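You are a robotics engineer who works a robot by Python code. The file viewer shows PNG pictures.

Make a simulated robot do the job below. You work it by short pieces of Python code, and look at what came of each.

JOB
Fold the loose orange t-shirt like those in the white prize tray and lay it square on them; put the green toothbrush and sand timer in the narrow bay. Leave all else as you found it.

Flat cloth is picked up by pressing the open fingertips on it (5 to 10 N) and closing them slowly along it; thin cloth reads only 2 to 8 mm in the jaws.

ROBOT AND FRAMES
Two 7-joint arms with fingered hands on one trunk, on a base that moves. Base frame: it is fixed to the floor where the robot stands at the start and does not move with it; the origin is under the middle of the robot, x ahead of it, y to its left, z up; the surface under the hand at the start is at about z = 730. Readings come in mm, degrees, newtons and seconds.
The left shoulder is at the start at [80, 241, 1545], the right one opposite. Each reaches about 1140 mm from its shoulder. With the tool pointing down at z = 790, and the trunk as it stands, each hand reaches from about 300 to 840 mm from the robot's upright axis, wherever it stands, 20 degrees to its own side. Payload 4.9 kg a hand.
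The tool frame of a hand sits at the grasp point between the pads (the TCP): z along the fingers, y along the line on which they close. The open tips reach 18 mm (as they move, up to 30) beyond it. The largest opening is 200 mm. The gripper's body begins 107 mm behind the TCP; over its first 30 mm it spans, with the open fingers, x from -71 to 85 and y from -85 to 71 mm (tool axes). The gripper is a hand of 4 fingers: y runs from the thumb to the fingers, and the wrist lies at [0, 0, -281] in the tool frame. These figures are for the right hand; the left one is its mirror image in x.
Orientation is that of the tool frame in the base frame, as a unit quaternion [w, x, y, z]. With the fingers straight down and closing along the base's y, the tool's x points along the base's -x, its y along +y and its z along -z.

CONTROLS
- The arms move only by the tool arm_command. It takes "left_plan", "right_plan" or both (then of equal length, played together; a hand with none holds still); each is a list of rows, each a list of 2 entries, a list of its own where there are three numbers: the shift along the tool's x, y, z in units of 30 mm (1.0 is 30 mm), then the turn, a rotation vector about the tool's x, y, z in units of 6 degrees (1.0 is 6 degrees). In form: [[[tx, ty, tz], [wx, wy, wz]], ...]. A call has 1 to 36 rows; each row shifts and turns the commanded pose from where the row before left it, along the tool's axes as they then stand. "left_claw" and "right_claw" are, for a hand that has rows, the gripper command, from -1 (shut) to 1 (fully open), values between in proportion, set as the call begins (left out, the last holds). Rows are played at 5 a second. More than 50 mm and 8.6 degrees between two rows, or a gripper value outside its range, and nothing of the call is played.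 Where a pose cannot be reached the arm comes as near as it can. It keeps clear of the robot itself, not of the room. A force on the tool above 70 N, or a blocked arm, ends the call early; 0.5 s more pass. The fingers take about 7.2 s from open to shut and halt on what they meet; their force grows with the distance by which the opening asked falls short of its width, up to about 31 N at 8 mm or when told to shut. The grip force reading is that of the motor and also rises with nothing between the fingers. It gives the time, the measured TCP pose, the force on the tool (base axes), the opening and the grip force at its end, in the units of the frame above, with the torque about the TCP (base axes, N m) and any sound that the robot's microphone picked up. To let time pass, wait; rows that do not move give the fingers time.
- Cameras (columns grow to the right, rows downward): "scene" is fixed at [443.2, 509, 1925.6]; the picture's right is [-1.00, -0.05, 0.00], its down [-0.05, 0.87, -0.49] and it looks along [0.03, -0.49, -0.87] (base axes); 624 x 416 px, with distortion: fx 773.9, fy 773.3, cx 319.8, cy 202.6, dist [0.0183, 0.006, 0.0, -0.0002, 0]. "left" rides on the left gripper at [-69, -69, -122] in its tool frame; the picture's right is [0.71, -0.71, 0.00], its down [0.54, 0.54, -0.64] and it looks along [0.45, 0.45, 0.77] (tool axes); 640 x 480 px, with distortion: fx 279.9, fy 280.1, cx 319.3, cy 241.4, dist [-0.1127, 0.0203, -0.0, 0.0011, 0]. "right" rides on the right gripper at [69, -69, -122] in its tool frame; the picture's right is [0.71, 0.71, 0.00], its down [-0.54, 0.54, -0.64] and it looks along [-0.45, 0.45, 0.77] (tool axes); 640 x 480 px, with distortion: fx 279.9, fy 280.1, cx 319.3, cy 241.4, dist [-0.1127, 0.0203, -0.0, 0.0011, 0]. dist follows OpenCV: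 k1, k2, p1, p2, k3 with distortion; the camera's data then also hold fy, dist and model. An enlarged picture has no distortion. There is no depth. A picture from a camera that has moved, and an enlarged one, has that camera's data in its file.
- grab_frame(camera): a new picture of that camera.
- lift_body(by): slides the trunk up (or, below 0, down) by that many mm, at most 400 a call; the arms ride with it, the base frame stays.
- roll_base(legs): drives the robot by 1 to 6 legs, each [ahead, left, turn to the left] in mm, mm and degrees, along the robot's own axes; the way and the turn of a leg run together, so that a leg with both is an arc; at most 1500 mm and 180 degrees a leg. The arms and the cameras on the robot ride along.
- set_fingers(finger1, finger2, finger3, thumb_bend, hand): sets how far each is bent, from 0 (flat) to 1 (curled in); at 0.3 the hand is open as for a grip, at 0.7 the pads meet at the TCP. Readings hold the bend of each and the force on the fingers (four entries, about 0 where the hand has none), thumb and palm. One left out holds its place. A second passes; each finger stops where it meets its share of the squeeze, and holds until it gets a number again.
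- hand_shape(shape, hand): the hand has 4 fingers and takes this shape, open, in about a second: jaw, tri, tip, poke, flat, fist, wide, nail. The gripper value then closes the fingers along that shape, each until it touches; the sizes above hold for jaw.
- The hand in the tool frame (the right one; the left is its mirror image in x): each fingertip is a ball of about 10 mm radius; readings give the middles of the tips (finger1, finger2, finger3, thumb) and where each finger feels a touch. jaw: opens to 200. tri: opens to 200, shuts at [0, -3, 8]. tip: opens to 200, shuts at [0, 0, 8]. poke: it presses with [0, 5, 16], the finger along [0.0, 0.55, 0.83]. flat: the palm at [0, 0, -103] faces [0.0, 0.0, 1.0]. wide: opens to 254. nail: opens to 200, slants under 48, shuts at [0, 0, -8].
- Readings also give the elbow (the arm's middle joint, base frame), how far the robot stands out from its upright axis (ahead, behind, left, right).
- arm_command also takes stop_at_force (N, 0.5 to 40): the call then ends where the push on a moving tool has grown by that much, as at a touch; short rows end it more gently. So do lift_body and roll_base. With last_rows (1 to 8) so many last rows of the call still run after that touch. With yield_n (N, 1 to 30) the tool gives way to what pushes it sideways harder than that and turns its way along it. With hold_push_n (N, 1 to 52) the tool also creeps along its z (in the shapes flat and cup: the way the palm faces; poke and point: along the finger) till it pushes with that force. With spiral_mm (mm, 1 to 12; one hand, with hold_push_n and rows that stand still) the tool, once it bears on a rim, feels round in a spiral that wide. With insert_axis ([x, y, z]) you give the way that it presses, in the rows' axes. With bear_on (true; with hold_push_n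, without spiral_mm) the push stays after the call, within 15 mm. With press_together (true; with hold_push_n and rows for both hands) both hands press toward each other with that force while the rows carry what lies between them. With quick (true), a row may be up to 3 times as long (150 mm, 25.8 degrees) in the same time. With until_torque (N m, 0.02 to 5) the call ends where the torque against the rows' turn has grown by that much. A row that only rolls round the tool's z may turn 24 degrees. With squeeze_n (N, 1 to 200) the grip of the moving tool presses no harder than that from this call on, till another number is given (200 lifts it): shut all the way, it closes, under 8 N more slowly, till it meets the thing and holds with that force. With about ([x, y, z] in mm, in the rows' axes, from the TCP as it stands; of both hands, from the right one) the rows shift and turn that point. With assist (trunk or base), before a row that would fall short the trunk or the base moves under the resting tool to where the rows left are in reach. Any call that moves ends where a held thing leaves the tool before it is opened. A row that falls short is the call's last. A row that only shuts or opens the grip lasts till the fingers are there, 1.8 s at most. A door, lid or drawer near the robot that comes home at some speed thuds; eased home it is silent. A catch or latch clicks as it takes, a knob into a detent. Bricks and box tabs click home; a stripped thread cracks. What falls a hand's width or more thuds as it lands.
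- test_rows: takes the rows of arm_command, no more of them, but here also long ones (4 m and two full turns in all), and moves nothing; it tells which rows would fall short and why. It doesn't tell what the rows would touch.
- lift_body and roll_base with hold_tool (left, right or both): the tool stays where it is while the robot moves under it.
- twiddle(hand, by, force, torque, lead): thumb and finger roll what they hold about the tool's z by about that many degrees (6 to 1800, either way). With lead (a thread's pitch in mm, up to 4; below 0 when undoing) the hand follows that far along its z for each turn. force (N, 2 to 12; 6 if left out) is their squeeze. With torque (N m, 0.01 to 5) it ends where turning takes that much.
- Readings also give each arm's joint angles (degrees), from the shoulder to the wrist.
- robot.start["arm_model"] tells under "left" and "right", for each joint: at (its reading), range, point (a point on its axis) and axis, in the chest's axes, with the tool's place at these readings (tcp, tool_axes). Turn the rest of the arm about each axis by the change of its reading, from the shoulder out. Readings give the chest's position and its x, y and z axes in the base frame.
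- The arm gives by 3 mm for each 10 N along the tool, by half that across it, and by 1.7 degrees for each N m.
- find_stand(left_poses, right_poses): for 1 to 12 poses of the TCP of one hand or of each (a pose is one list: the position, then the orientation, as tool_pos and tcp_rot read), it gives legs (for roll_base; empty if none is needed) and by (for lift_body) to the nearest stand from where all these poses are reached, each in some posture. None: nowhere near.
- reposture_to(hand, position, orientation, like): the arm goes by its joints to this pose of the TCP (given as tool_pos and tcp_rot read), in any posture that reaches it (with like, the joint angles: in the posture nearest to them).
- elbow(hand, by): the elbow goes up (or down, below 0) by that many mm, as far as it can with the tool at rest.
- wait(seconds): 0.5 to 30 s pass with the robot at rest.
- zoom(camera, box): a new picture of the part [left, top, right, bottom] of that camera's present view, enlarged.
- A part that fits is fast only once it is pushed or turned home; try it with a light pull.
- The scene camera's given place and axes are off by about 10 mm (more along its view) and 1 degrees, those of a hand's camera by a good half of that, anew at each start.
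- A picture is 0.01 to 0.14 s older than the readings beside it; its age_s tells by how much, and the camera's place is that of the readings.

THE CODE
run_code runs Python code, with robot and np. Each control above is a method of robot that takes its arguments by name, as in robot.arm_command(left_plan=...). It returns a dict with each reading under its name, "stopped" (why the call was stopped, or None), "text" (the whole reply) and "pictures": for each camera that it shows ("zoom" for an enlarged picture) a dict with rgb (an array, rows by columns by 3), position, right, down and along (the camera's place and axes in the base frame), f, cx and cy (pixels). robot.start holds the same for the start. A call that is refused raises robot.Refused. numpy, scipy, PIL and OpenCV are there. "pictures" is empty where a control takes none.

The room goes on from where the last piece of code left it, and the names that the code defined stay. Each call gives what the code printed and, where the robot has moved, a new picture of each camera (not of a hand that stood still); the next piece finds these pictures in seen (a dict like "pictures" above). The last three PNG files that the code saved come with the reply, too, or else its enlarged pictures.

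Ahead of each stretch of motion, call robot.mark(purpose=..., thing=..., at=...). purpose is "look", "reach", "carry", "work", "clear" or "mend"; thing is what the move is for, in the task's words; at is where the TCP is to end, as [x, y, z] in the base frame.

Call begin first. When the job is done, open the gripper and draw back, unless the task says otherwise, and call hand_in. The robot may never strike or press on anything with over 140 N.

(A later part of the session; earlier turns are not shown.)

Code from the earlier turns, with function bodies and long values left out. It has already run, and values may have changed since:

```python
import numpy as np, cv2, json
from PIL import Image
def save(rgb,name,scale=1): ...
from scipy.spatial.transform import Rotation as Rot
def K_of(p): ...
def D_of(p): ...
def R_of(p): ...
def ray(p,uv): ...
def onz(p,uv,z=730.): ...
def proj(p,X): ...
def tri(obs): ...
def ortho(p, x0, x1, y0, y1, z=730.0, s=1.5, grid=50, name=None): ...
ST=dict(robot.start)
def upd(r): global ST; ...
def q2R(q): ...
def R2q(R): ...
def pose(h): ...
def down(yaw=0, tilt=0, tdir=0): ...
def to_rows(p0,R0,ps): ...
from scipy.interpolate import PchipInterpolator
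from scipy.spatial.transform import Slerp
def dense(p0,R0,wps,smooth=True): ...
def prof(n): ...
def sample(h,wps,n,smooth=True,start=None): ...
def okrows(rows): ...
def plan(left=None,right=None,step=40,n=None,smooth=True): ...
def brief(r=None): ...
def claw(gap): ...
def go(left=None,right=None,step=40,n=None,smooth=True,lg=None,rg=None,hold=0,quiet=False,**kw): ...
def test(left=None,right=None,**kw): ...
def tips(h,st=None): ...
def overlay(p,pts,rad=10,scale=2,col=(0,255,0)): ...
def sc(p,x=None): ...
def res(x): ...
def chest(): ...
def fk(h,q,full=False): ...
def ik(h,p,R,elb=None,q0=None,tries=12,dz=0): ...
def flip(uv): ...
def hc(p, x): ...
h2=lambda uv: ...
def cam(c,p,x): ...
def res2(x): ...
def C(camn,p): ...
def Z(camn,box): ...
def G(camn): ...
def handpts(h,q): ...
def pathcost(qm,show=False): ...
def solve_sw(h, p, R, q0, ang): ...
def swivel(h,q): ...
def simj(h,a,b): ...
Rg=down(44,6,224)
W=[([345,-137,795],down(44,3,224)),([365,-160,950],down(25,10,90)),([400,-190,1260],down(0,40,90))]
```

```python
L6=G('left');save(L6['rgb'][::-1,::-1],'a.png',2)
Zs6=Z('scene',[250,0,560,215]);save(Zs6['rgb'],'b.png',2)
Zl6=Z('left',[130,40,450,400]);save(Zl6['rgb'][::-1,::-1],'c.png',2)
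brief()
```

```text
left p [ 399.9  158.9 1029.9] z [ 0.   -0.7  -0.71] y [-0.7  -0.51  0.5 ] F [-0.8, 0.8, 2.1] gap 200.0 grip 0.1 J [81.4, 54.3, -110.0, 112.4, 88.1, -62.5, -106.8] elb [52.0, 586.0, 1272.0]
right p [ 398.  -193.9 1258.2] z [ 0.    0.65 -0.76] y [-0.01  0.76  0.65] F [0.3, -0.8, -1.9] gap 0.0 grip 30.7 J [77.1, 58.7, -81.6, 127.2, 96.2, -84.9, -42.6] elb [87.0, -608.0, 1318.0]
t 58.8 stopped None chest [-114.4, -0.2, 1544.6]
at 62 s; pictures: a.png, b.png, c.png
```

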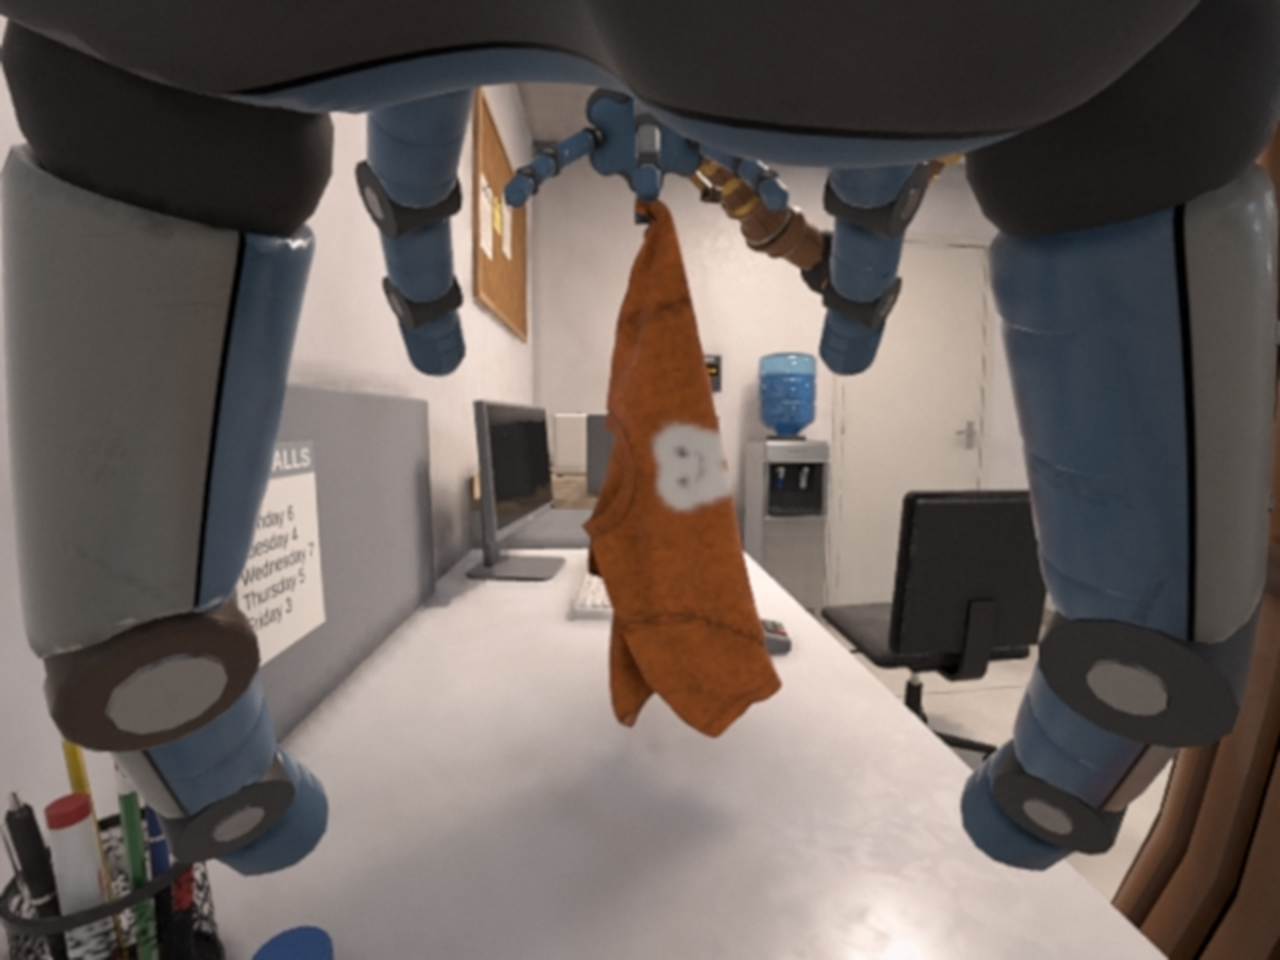

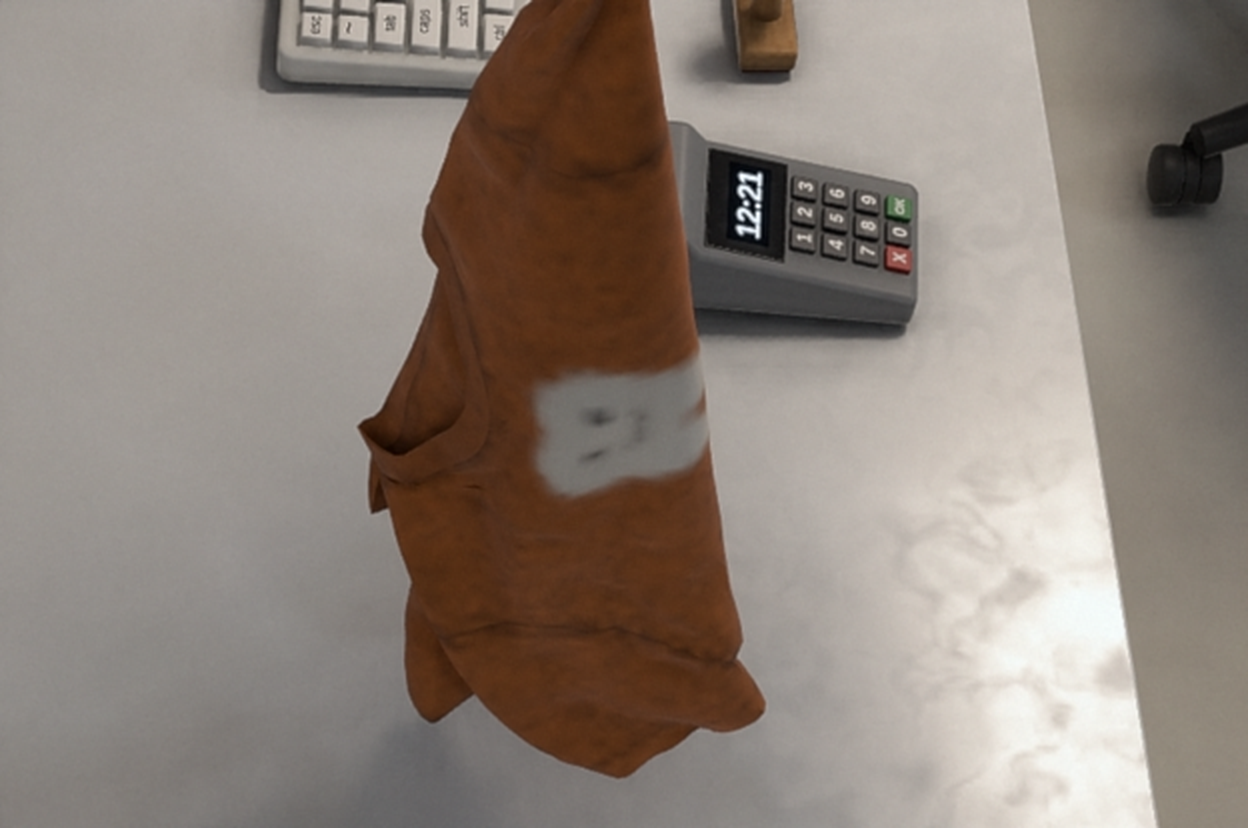

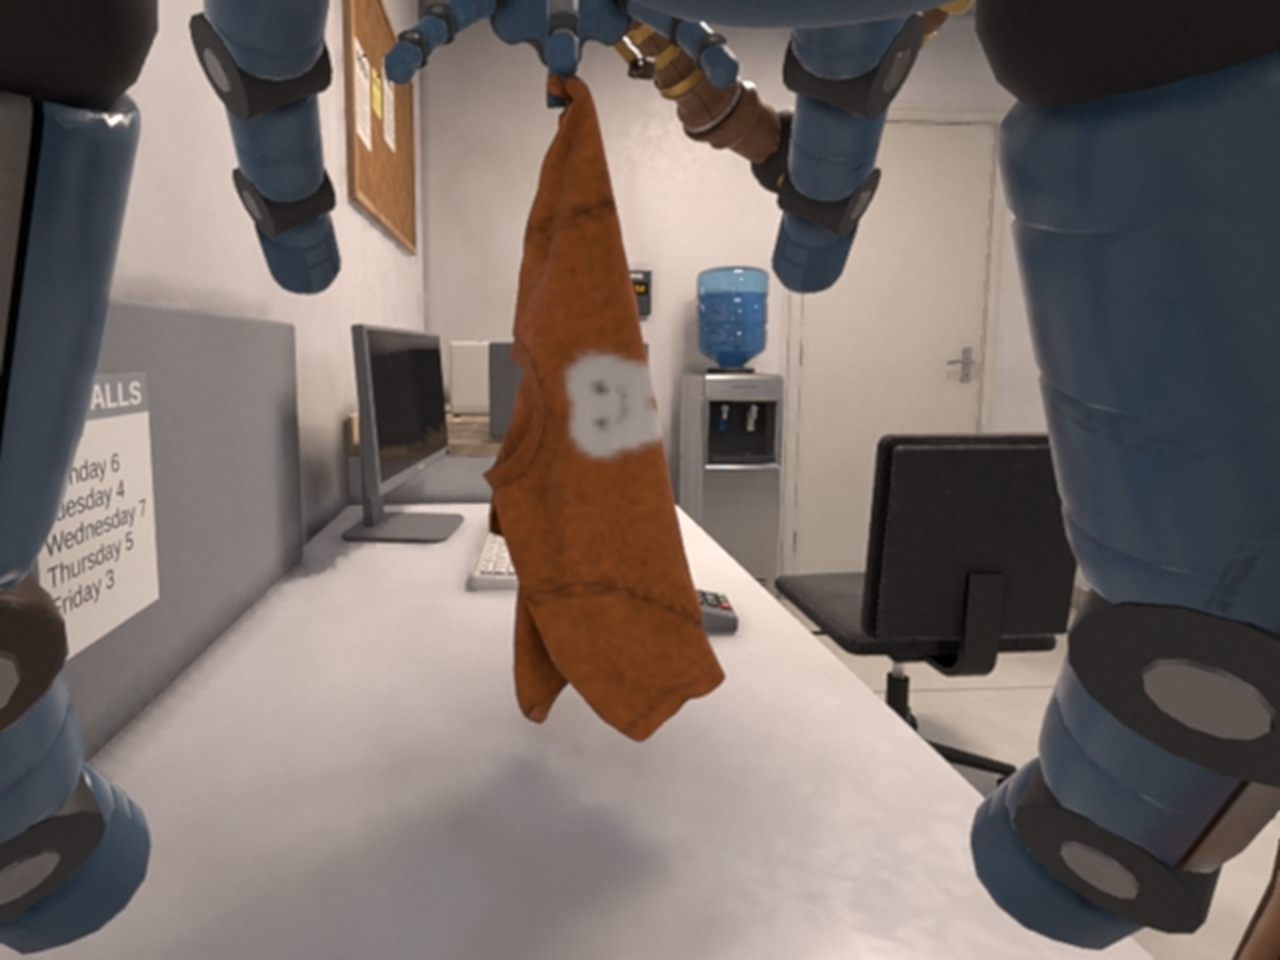

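```python
R6=G('right')
Zl6b=Z('left',[235,100,375,205]);save(Zl6b['rgb'][::-1,::-1],'a.png',2)
Zs6b=Z('scene',[335,135,455,215]);save(Zs6b['rgb'],'b.png',2)
Zr6=Z('right',[100,0,380,240]);save(Zr6['rgb'],'c.png',2)
P6={}
for n,a,b in [('tip2',(625,775),(640,739)),('sh2',(440,640),(527,597)),('under2',(765,708),(724,678)),('pit2',(738,658),(703,626)),('neck2',(358,426),(485,475)),('neck1',(425,235),(511,352)),('hemlow',(432,721),(538,722)),('hemhi',(372,512),(492,530)),('eye1',(598,416),(600,388)),('eye2',(594,456),(603,422)),('pit1',(662,150),(612,203)),('sh1',(470,120),(528,232))]:
    X,e=tri([(Zs6,h2(a)),(Zl6,flip(b))]);P6[n]=X;print(n,X.round(),np.round(e,1))
print(tips('right').round())
```

```text
tip2 [ 339. -146.  775.] [1.1 1.1]
sh2 [ 422. -147.  879.] [1.4 1.4]
under2 [ 280. -160.  813.] [1.9 1.9]
pit2 [ 296. -160.  853.] [2. 2.]
neck2 [ 457. -198.  956.] [3. 3.]
neck1 [ 436. -218. 1050.] [1.1 1.1]
hemlow [ 419. -170.  773.] [5.1 5.1]
hemhi [ 451. -183.  917.] [2.7 2.7]
eye1 [ 370. -157. 1025.] [0.3 0.3]
eye2 [ 369. -155. 1002.] [1.2 1.2]
pit1 [ 360. -174. 1154.] [0.7 0.7]
sh1 [ 422. -197. 1138.] [1.6 1.6]
[[ 283. -191. 1252.]
 [ 397. -182. 1254.]
 [ 513. -188. 1254.]
 [ 397. -197. 1242.]]
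at 62 s; pictures: a.png, b.png, c.png
```

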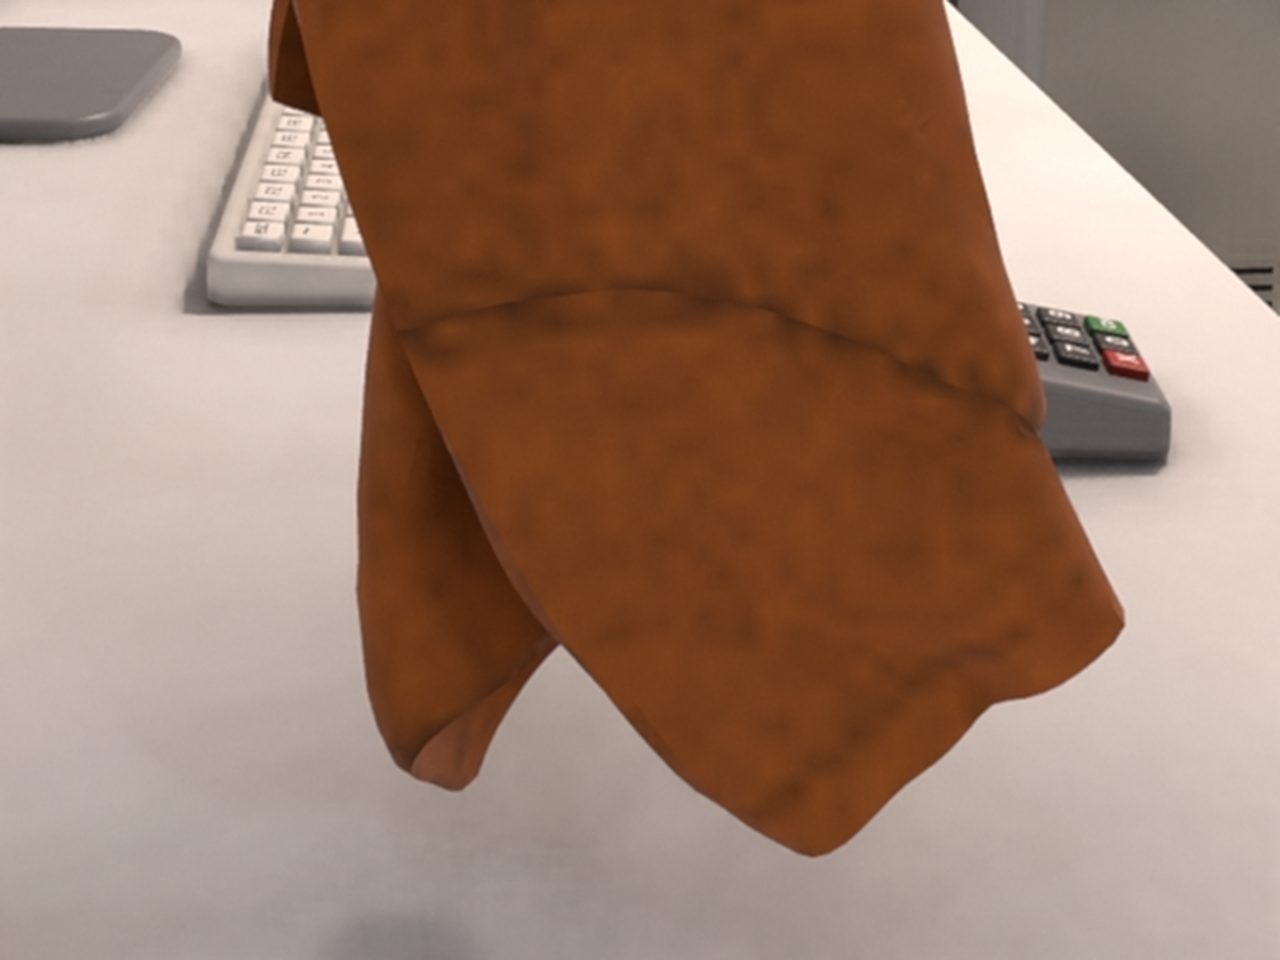

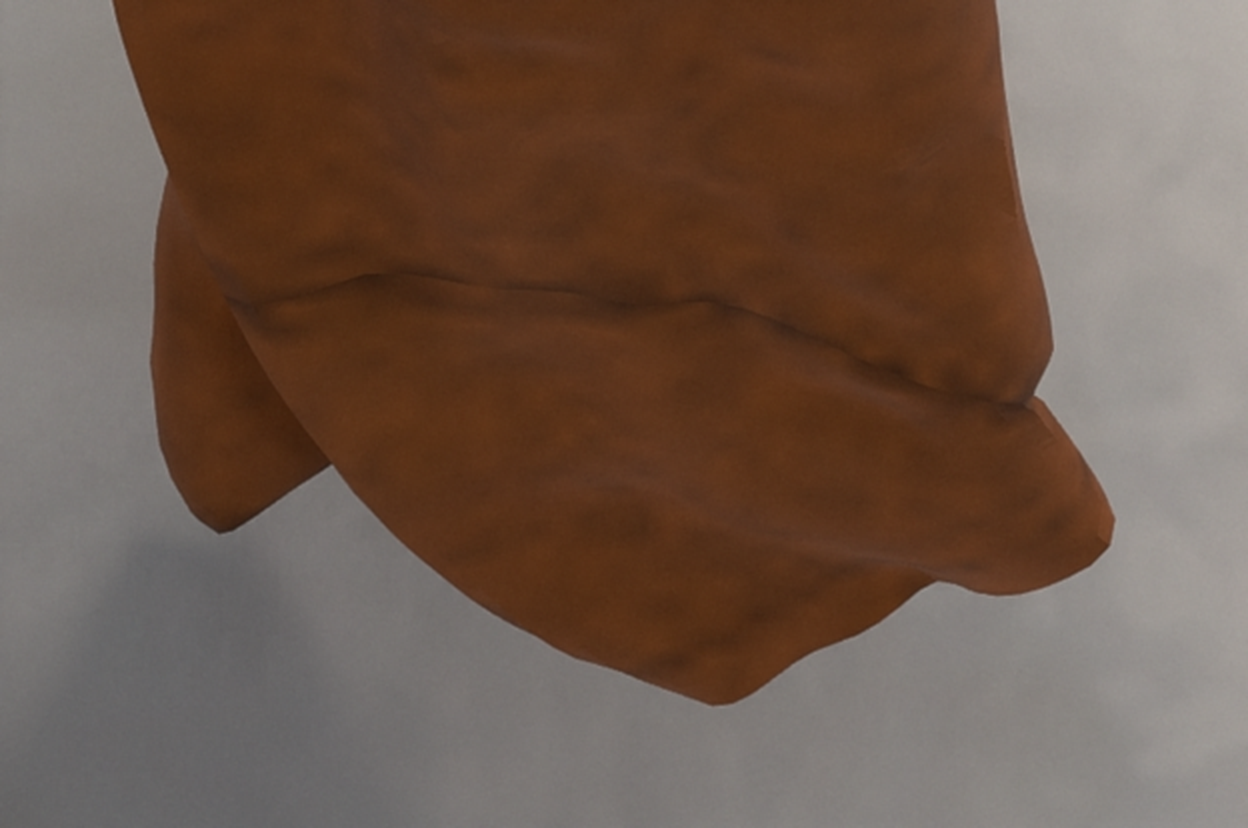

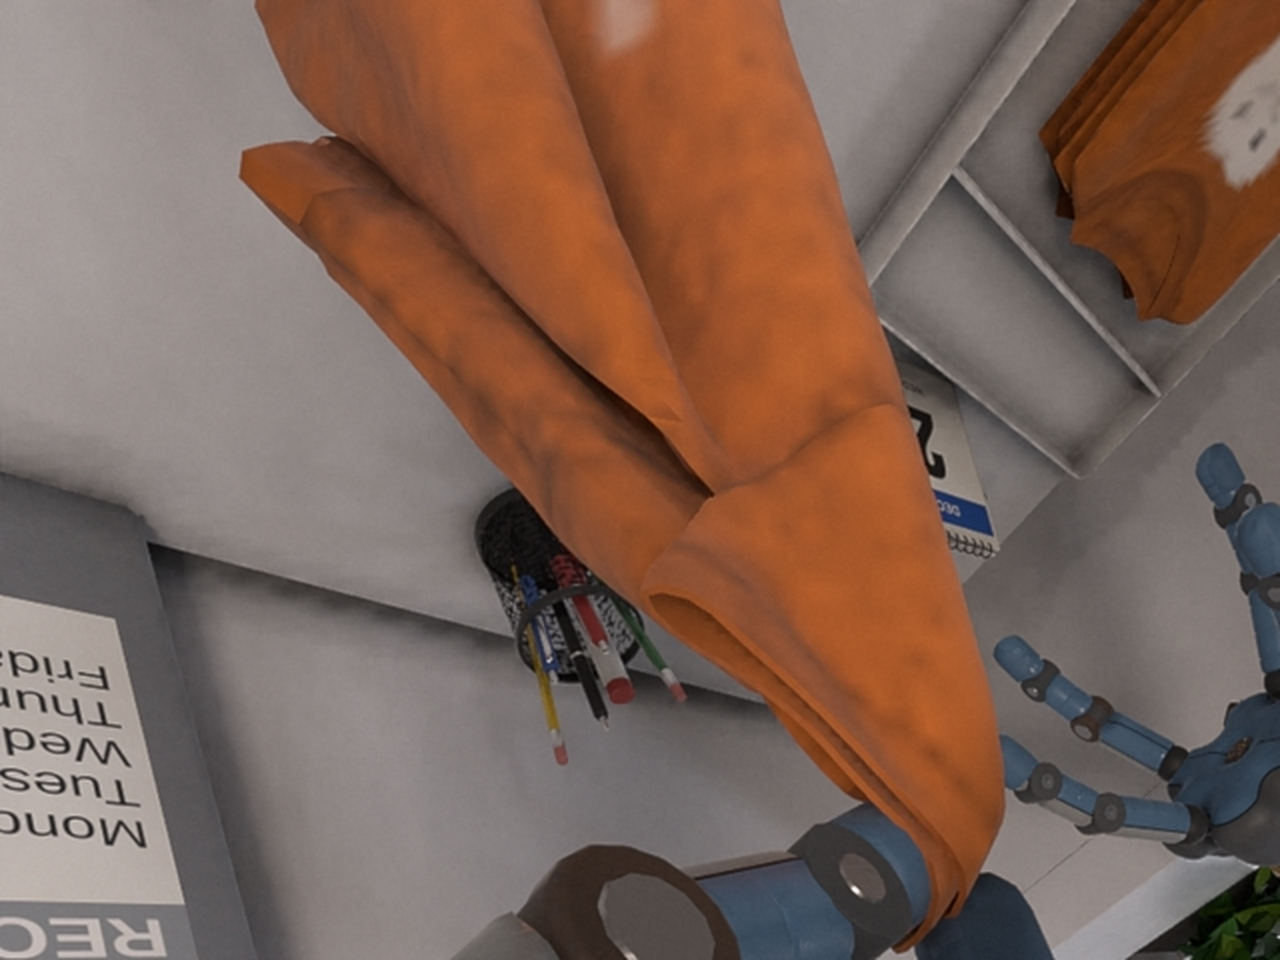

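```python
robot.mark(purpose='reach',thing='loose orange t-shirt (second sleeve)',at=[335,-60,880])
r=upd(robot.hand_shape(shape='tip',hand='left'))
WR=[([400,-205,1215],down(0,38,90)),([400,-310,1135],down(0,30,90))]
WL=[([360,40,960],down(160,20,-90)),([335,-60,880],down(180))]
test(left=WL,right=WR)
r=go(left=WL,right=WR,n=26,lg=40)
save(Z('scene',[300,60,540,220])['rgb'],'b.png',2)
```

```text
12 rows: every row is in reach
left fingertips at the last pose, as now bent (base frame): [[190.0, -60.0, 893.0], [336.0, -170.0, 872.0], [482.0, -59.0, 893.0], [335.0, 50.0, 872.0]]
right fingertips at the last pose, as now bent (base frame): [[284.0, -306.0, 1131.0], [398.0, -299.0, 1129.0], [514.0, -306.0, 1129.0], [399.0, -314.0, 1120.0]]
left p [336.1 -58.8 880.2] z [ 0.  0. -1.] y [ 0. -1. -0.] F [0.2, 0.1, -0.8] gap 38.7 grip 0.0 J [30.9, 34.7, -100.3, 101.1, 33.9, -93.4, -16.1] elb [195.0, 334.0, 1173.0]
right p [ 398.9 -309.3 1135.2] z [-0.    0.5  -0.87] y [0.   0.87 0.5 ] F [0.1, -1.4, -1.6] gap 0.0 grip 14.4 J [86.6, 58.6, -92.6, 119.1, 86.5, -87.1, -57.8] elb [24.0, -618.0, 1310.0]
t 69.5 stopped None chest [-114.4, -2.7, 1544.3]
  > left joints allow a turn about the tool's z of: [200.0, -220.0]
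  > right joints allow a turn about the tool's z of: [230.0, -110.0]
at 70 s; pictures: scene, right, left, b.png
```

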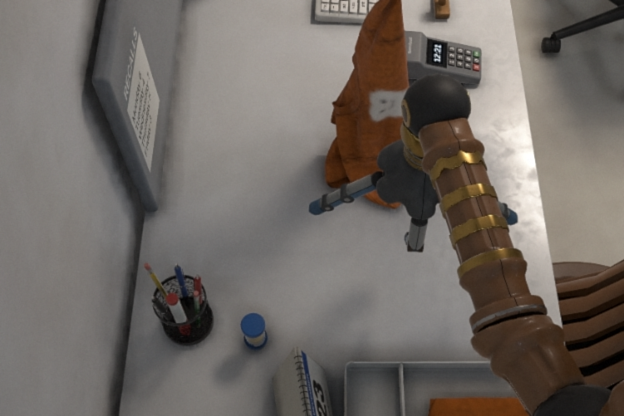

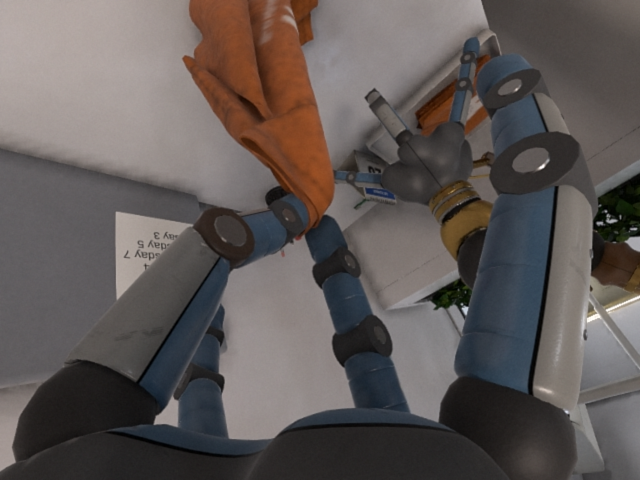

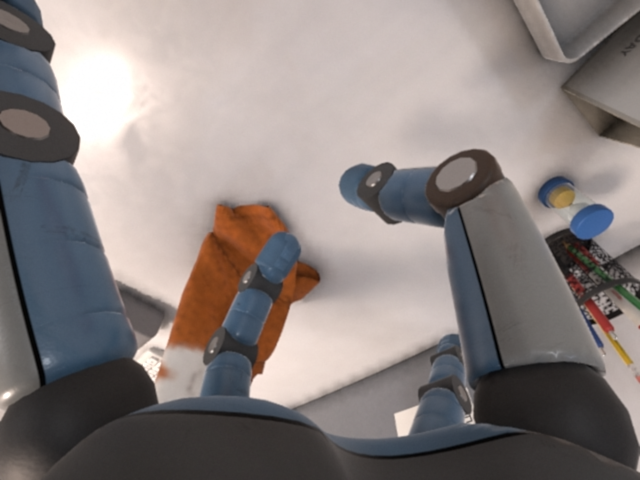

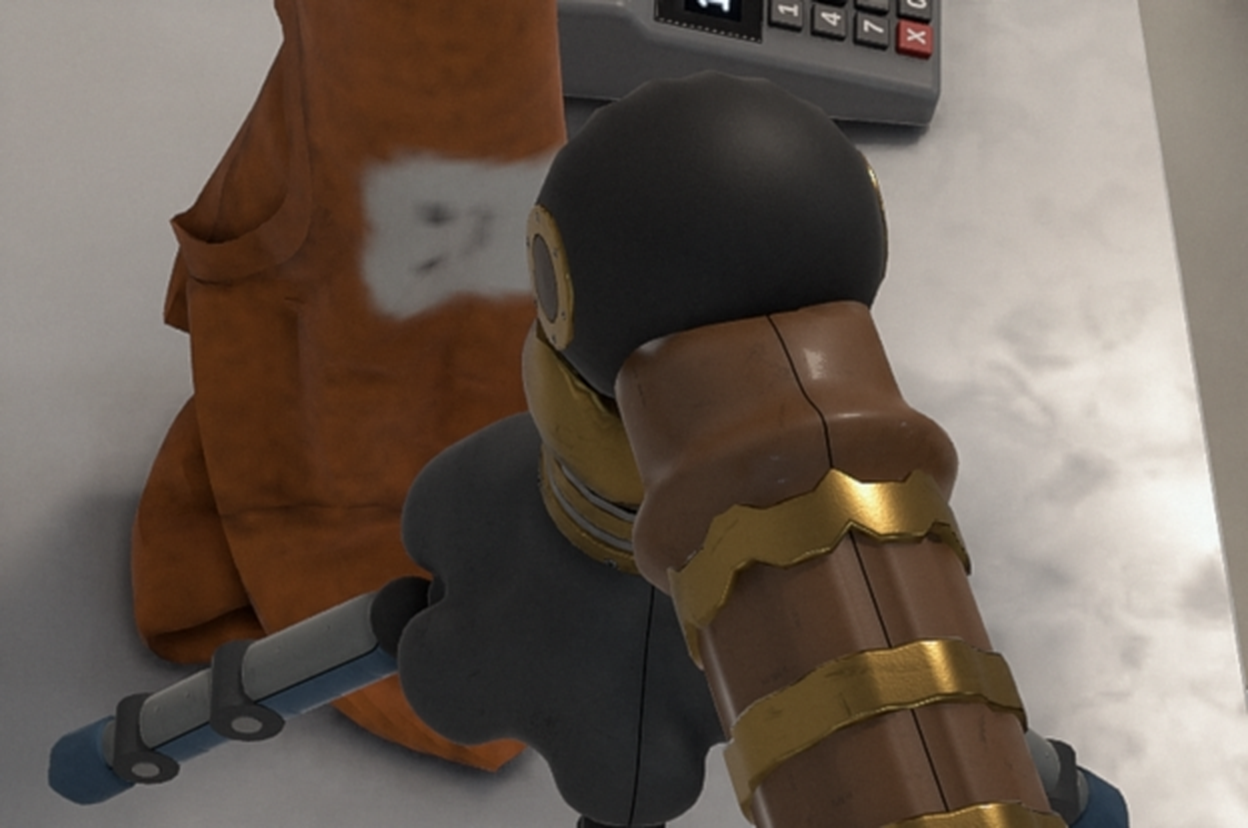

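```python
Zl7=Z('left',[180,180,340,300]);save(Zl7['rgb'][::-1,::-1],'a.png',2)
Zs7=Z('scene',[300,60,540,220])
a=ortho(Zl7,250,500,-290,-90,z=736,s=3);b=ortho(Zs7,250,500,-290,-90,z=736,s=3)
Image.fromarray(np.hstack([a,b])).save('b.png')
save(Z('right',[230,150,390,270])['rgb'],'c.png',2)
print(ST['right_fingertips'],ST['right_bend'])
```

```text
[[114.5, 0.1, 6.8], [0.8, 6.5, 11.0], [-115.2, 0.0, 7.5], [1.0, -12.2, 10.4]] [0.27, 0.69, 0.27, 0.7]
at 70 s; pictures: a.png, b.png, c.png
```

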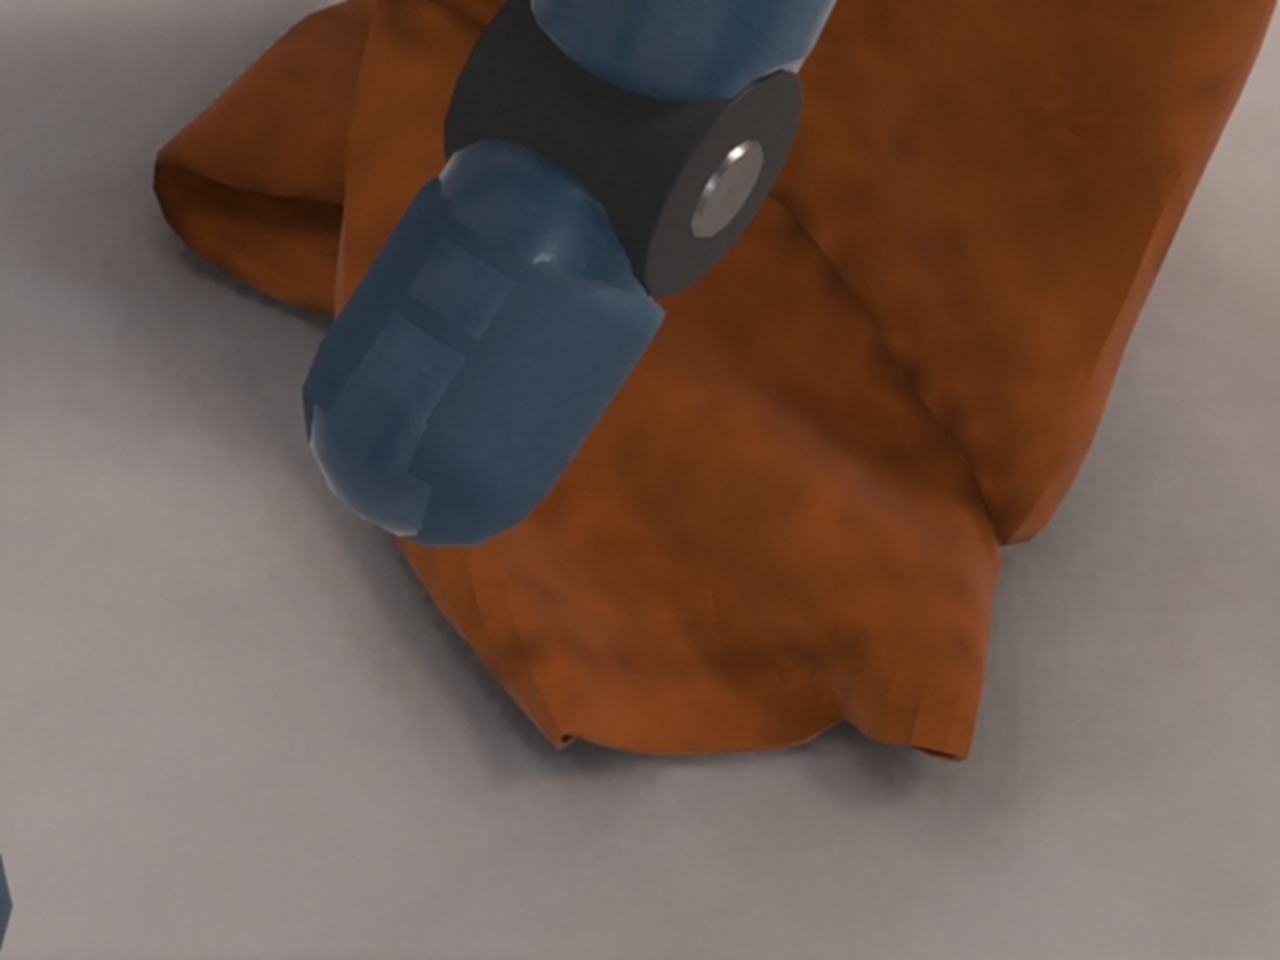

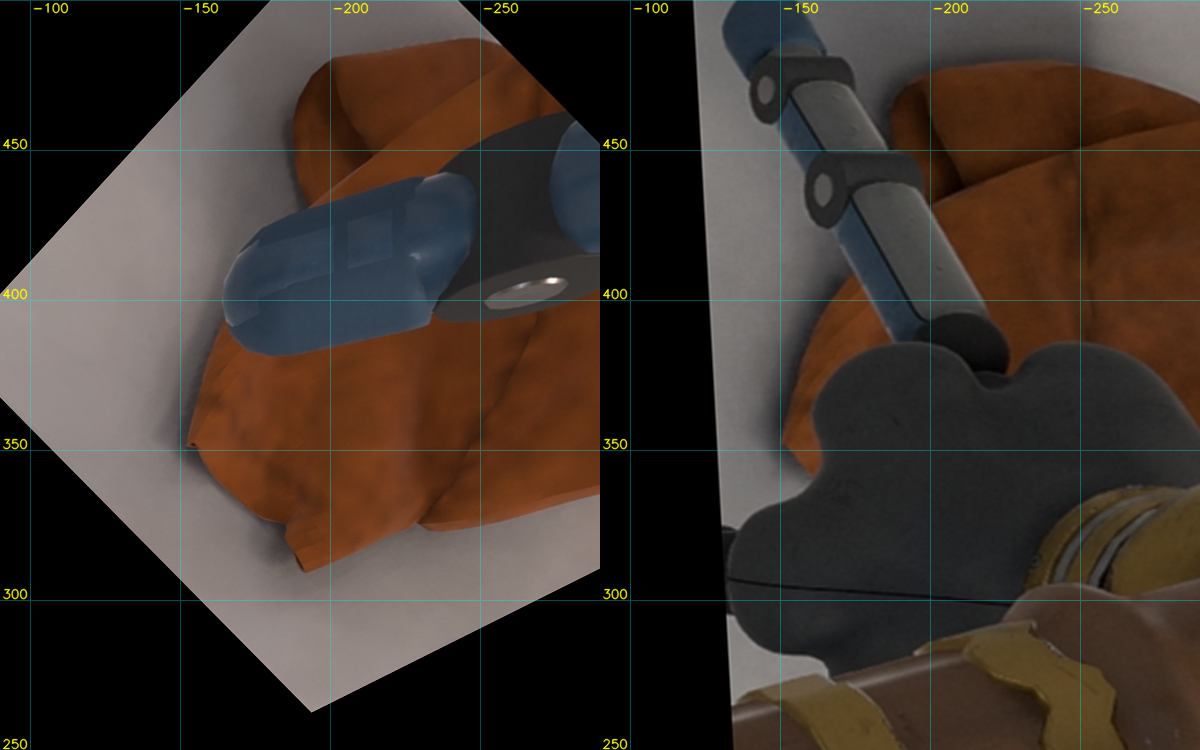

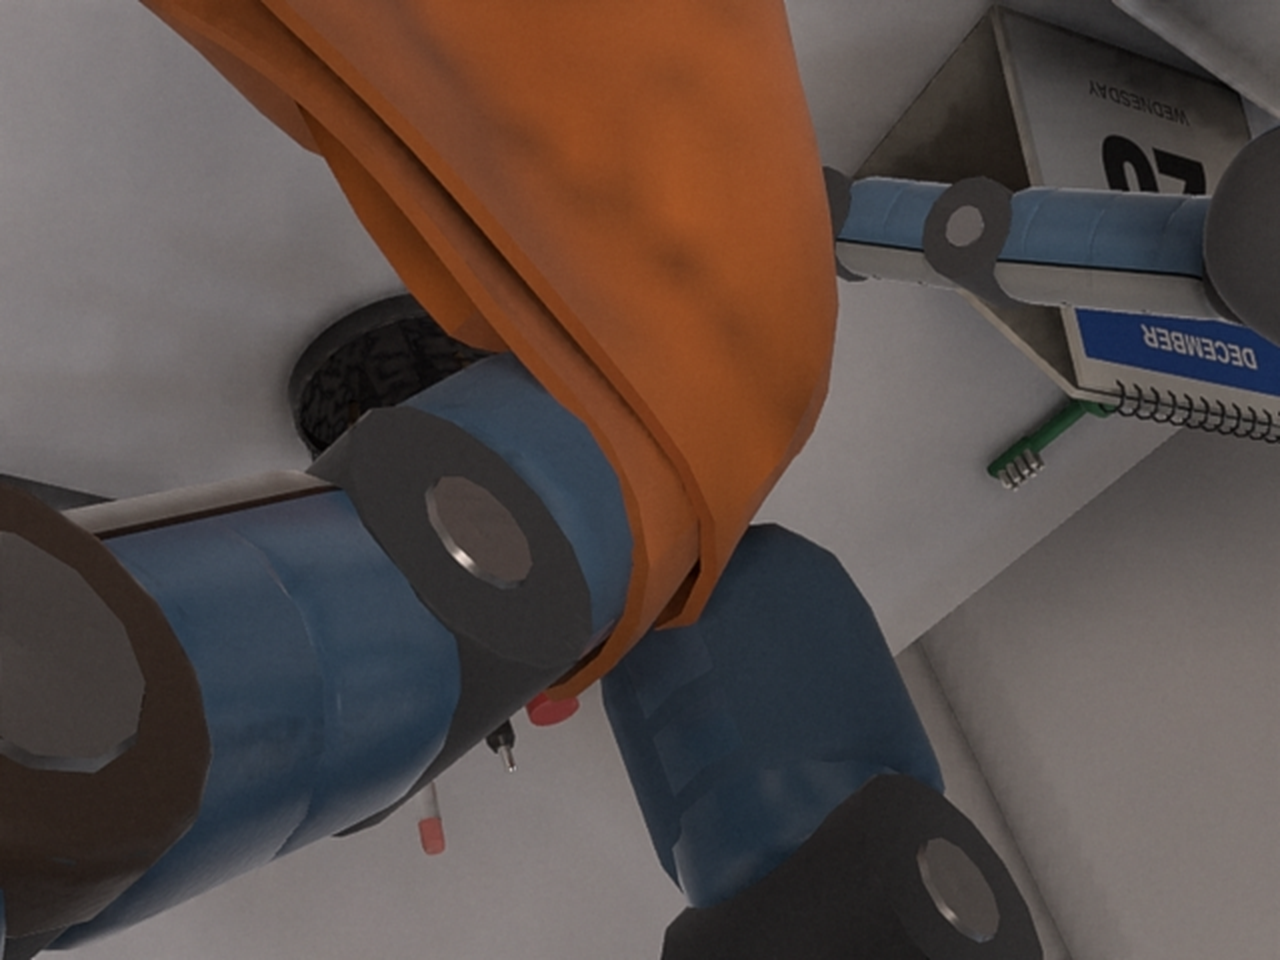

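```python
robot.mark(purpose='reach',thing='loose orange t-shirt (second sleeve)',at=[357,-181,752])
r=go(left=[([353,-165,800],down(180)),([357,-181,766],down(180))],step=28,quiet=True)
ZERO=[[0,0,0],[0,0,0]]
r=upd(robot.arm_command(left_plan=[ZERO]*7,hold_push_n=6));brief(r);print(ST['left_finger forces'])
save(Z('left',[230,150,410,285])['rgb'][::-1,::-1],'a.png',2)
r=upd(robot.arm_command(left_plan=[ZERO]*10,left_claw=-1,hold_push_n=6));brief(r);print(ST['left_finger forces'],ST['left_fingertips'])
save(Z('left',[230,150,410,285])['rgb'][::-1,::-1],'b.png',2)
```

```text
left p [ 356.9 -182.   752.8] z [-0. -0. -1.] y [ 0. -1.  0.] F [-0.5, 0.3, 2.2] gap 39.0 grip 0.1 J [-3.0, 35.3, -83.6, 65.8, 36.7, -73.7, -16.4] elb [220.0, 186.0, 1182.0]
right p [ 399.  -309.4 1135. ] z [-0.    0.5  -0.87] y [0.   0.87 0.5 ] F [-0.4, -1.7, -1.1] gap 0.0 grip 14.1 J [86.6, 58.6, -92.5, 119.2, 86.5, -87.1, -57.6] elb [25.0, -619.0, 1309.0]
t 73.9 stopped None chest [-114.2, -3.9, 1543.7]
  > left joints allow a turn about the tool's z of: [170.0, -210.0]
[0.0, 0.0, 0.0, 0.1, 0.1, 0.1]
left p [ 357.3 -182.8  751.7] z [-0.   -0.01 -1.  ] y [ 0.   -1.    0.01] F [0.3, -0.8, 5.9] gap 0.0 grip 30.8 J [-3.2, 35.3, -83.4, 65.4, 36.8, -73.3, -16.6] elb [220.0, 185.0, 1182.0]
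right p [ 398.9 -309.3 1135. ] z [-0.    0.5  -0.87] y [0.   0.87 0.5 ] F [-0.3, -1.7, -1.5] gap 0.0 grip 14.0 J [86.5, 58.6, -92.5, 119.2, 86.5, -87.1, -57.6] elb [25.0, -618.0, 1309.0]
t 78.1 stopped None chest [-114.6, -3.8, 1543.7]
  > left joints allow a turn about the tool's z of: [170.0, -210.0]
[0.1, 0.1, 0.1, 0.0, 0.0, 0.0] [[-115.9, 0.1, 6.4], [0.1, 12.5, 8.4], [116.6, -0.1, 6.0], [0.6, -6.1, 8.8]]
at 78 s; pictures: scene, left, a.png, b.png
```

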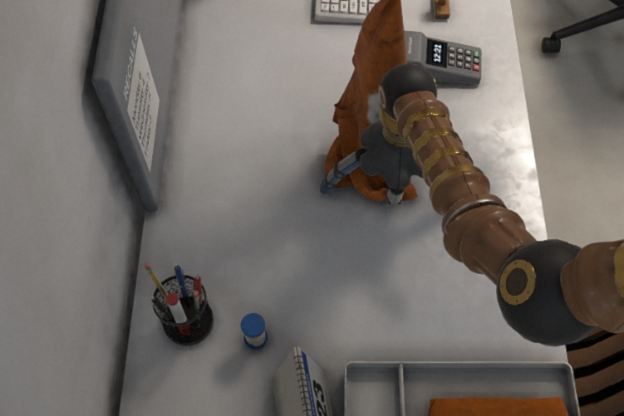

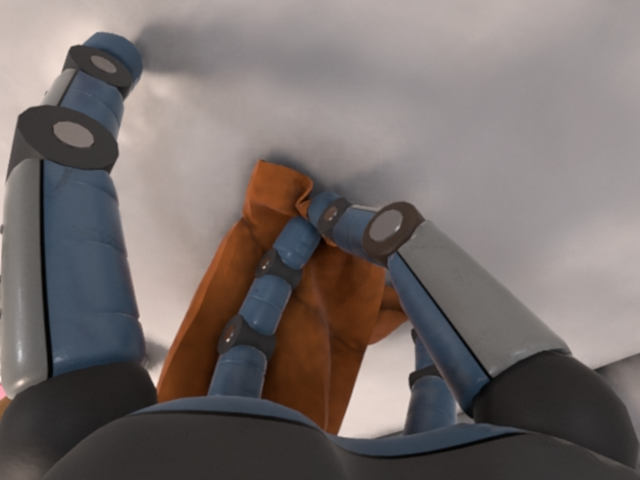

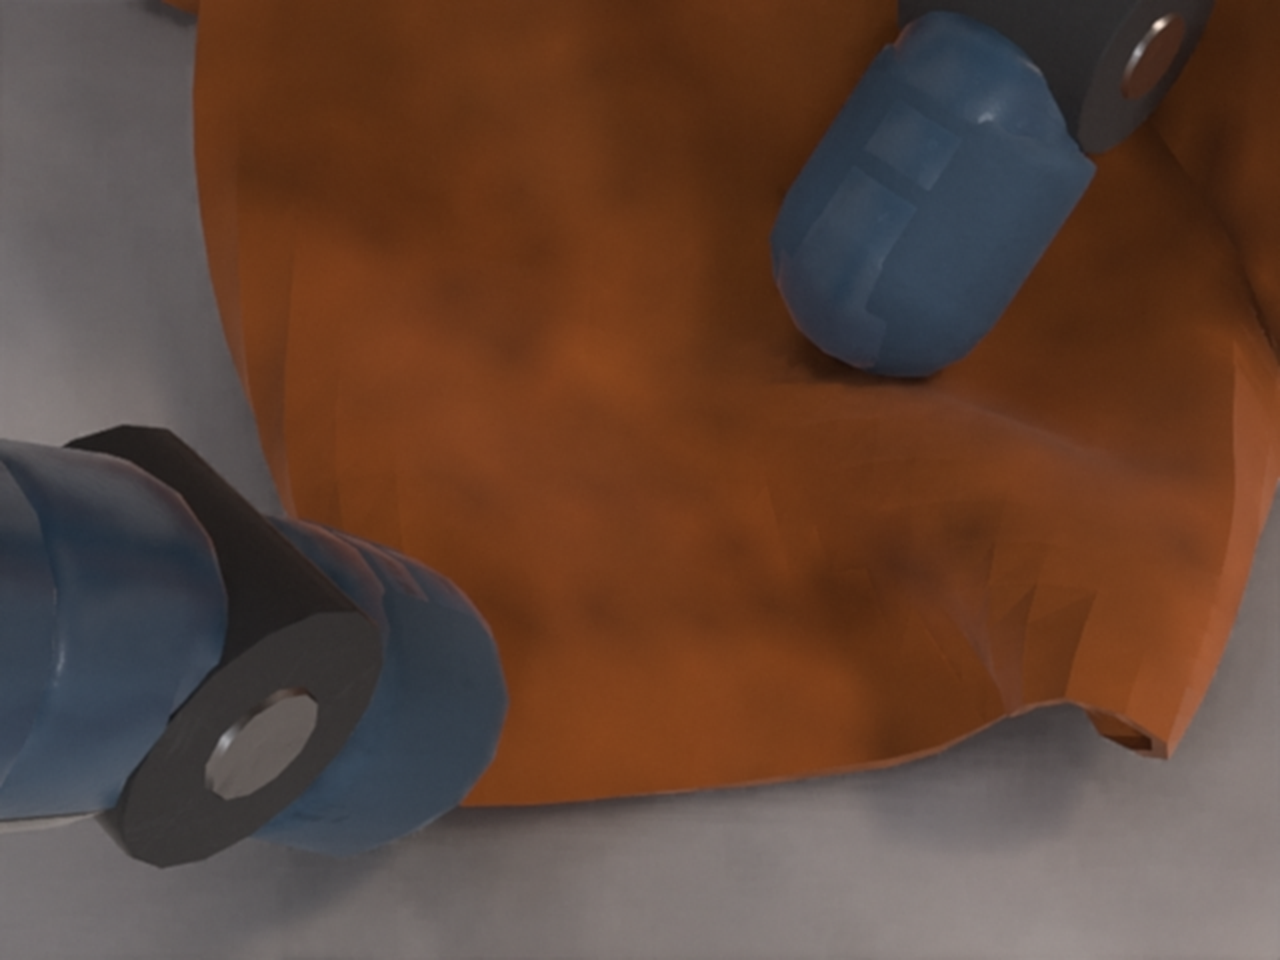

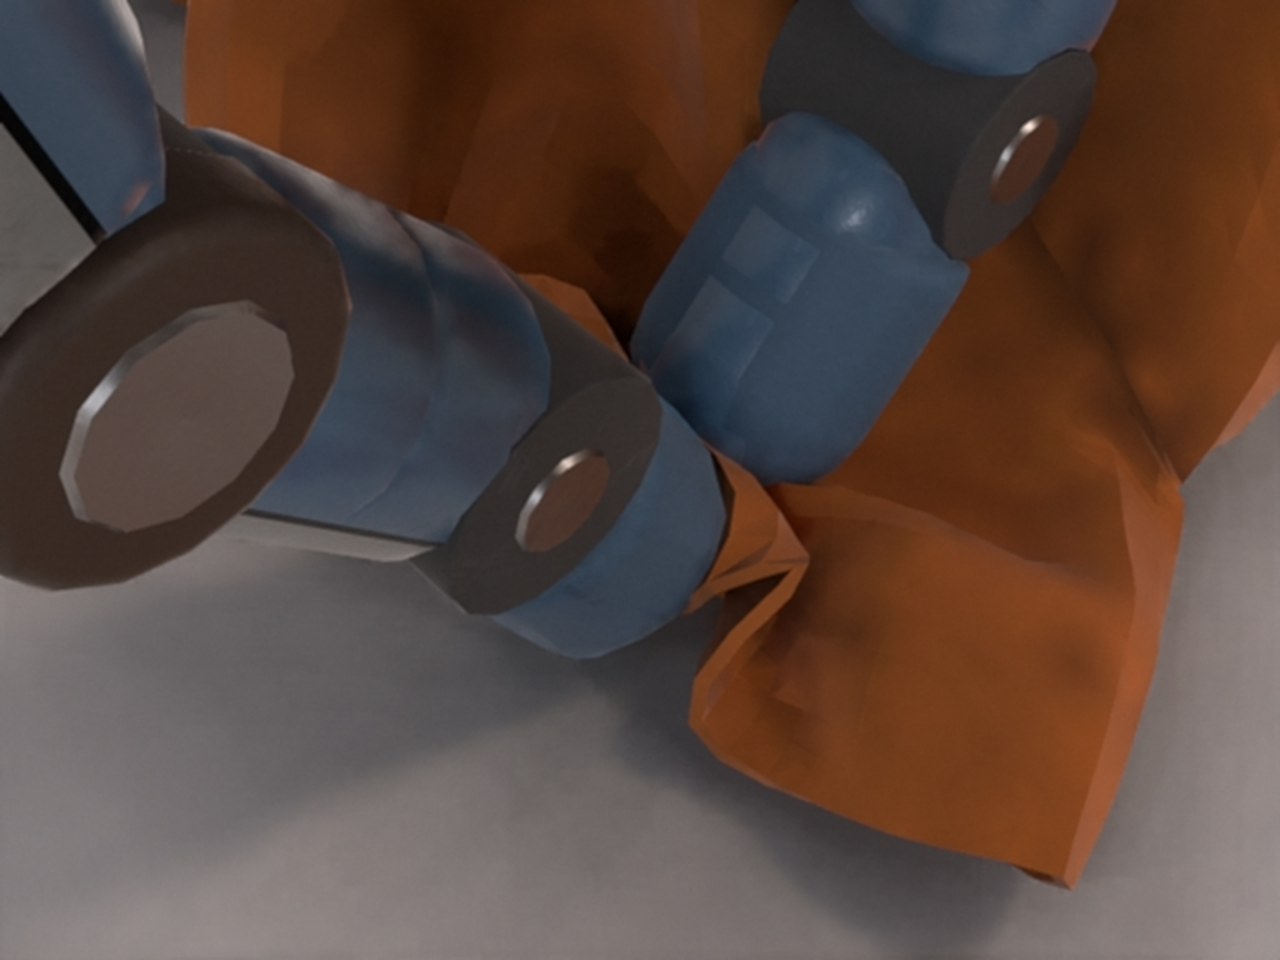

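```python
WL=[([355,-150,790],down(180,5,-90)),([345,-25,885],down(180,15,-90)),([330,12,1090],down(180,25,-90))]
WR=[([398,-312,1140],down(0,30,90)),([375,-345,1135],down(0,28,90)),([330,-410,1090],down(0,25,90))]
def both(WL,WR,n):
    # same timing for both hands: waypoints are passed together
    out={}
    seg=[]
    pl,pr=pose('left'),pose('right')
    A=[pl]+[(np.array(p,float),R) for p,R in WL];B=[pr]+[(np.array(p,float),R) for p,R in WR]
    for i in range(len(WL)):
        seg.append(max(max(np.linalg.norm(X[i+1][0]-X[i][0]),np.degrees((X[i][1].inv()*X[i+1][1]).magnitude())*5.8) for X in(A,B))+1e-3)
    s=np.r_[0,np.cumsum(seg)]
    while True:
        t=np.clip(prof(n)*s[-1],0,s[-1]*(1-1e-12));PP={}
        for h,X in(('left',A),('right',B)):
            P=PchipInterpolator(s,np.array([x[0] for x in X]))(t);Rs=Slerp(s,Rot.concatenate([x[1] for x in X]))(t)
            PP[h]=P;out[h+'_plan']=to_rows(*X[0],[(P[i],Rs[i]) for i in range(n)])
        if all(okrows(v) for v in out.values()): break
        n+=1
    return out,np.linalg.norm(PP['left']-PP['right'],axis=1)
def play(pl,lg=None,rg=None,hold=0,quiet=False,**kw):
    pl={k:v+[ZERO]*hold for k,v in pl.items()}
    N=len(next(iter(pl.values())))
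    if lg is not None: kw['left_claw']=claw(lg)
    if rg is not None: kw['right_claw']=claw(rg)
    for i in range(0,N,36):
        r=upd(robot.arm_command(**{k:v[i:i+36] for k,v in pl.items()},**kw))
        if r['stopped']: break
    if not quiet: brief(r)
    return r
pl,d=both(WL,WR,20);print(d.round());print(robot.test_rows(**pl)['text'])
robot.mark(purpose='work',thing='loose orange t-shirt (spread it by the sleeves)',at=[330,12,1090])
r=play(pl,hold=3)
```

```text
[402. 396. 389. 384. 384. 388. 394. 401. 406. 407. 406. 404. 403. 402.
 403. 405. 409. 414. 419. 422.]
every row is in reach
left fingertips at the last pose, as now bent (base frame): [[212.0, 10.0, 1082.0], [328.0, -2.0, 1086.0], [444.0, 10.0, 1083.0], [329.0, 14.0, 1077.0]]
right fingertips at the last pose, as now bent (base frame): [[215.0, -406.0, 1084.0], [329.0, -400.0, 1083.0], [445.0, -407.0, 1084.0], [330.0, -416.0, 1076.0]]
left p [ 328.6   11.9 1087.9] z [ 0.   -0.42 -0.91] y [-0.   -0.91  0.42] F [0.6, 1.1, -0.3] gap 0.0 grip 31.3 J [61.3, 40.6, -100.8, 131.5, 54.7, -91.2, -23.0] elb [133.0, 471.0, 1200.0]
right p [ 329.7 -409.1 1091.2] z [-0.    0.42 -0.91] y [0.   0.91 0.42] F [0.7, -1.6, -0.6] gap 0.0 grip 14.4 J [101.3, 60.3, -99.4, 119.8, 83.1, -88.6, -69.5] elb [-75.0, -626.0, 1317.0]
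t 82.8 stopped None chest [-115.3, -1.9, 1544.9]
  > left joints allow a turn about the tool's z of: [240.0, -220.0]
  > right joints allow a turn about the tool's z of: [240.0, -100.0]
at 83 s; pictures: scene, right, left
```

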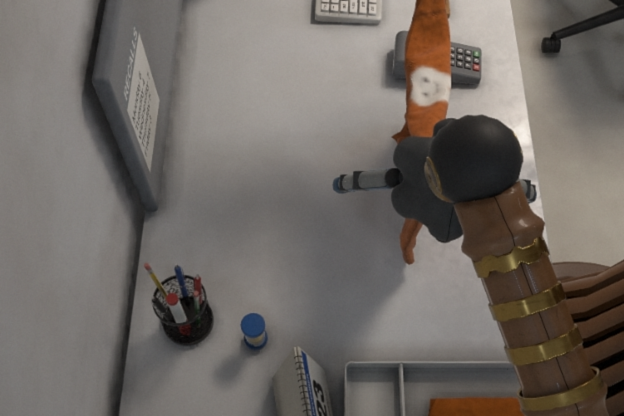

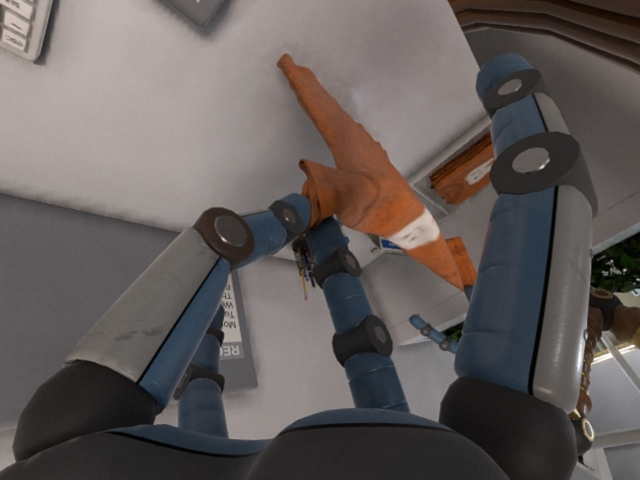

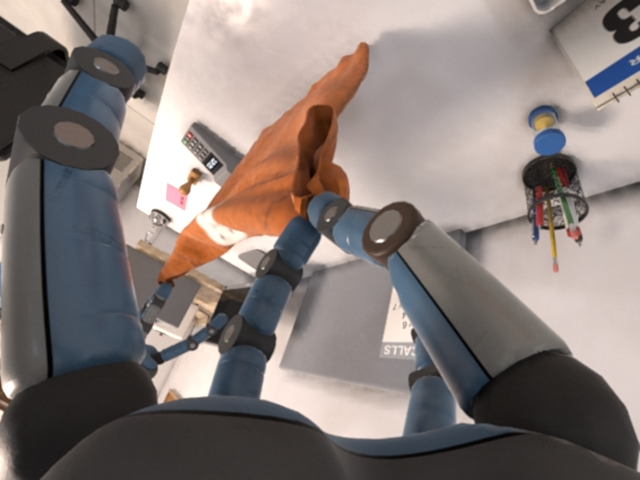

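```python
Zs8=Z('scene',[330,0,520,270]);save(Zs8['rgb'],'a.png',2)
Zl8=Z('left',[140,30,400,300]);save(Zl8['rgb'][::-1,::-1],'b.png',2)
Zr8=Z('right',[240,40,500,300]);save(Zr8['rgb'][::-1,::-1],'c.png',2)
print(Zs8['rgb'].shape,Zl8['rgb'].shape)
```

```text
(414, 624, 3) (480, 640, 3)
at 84 s; pictures: a.png, b.png, c.png
```

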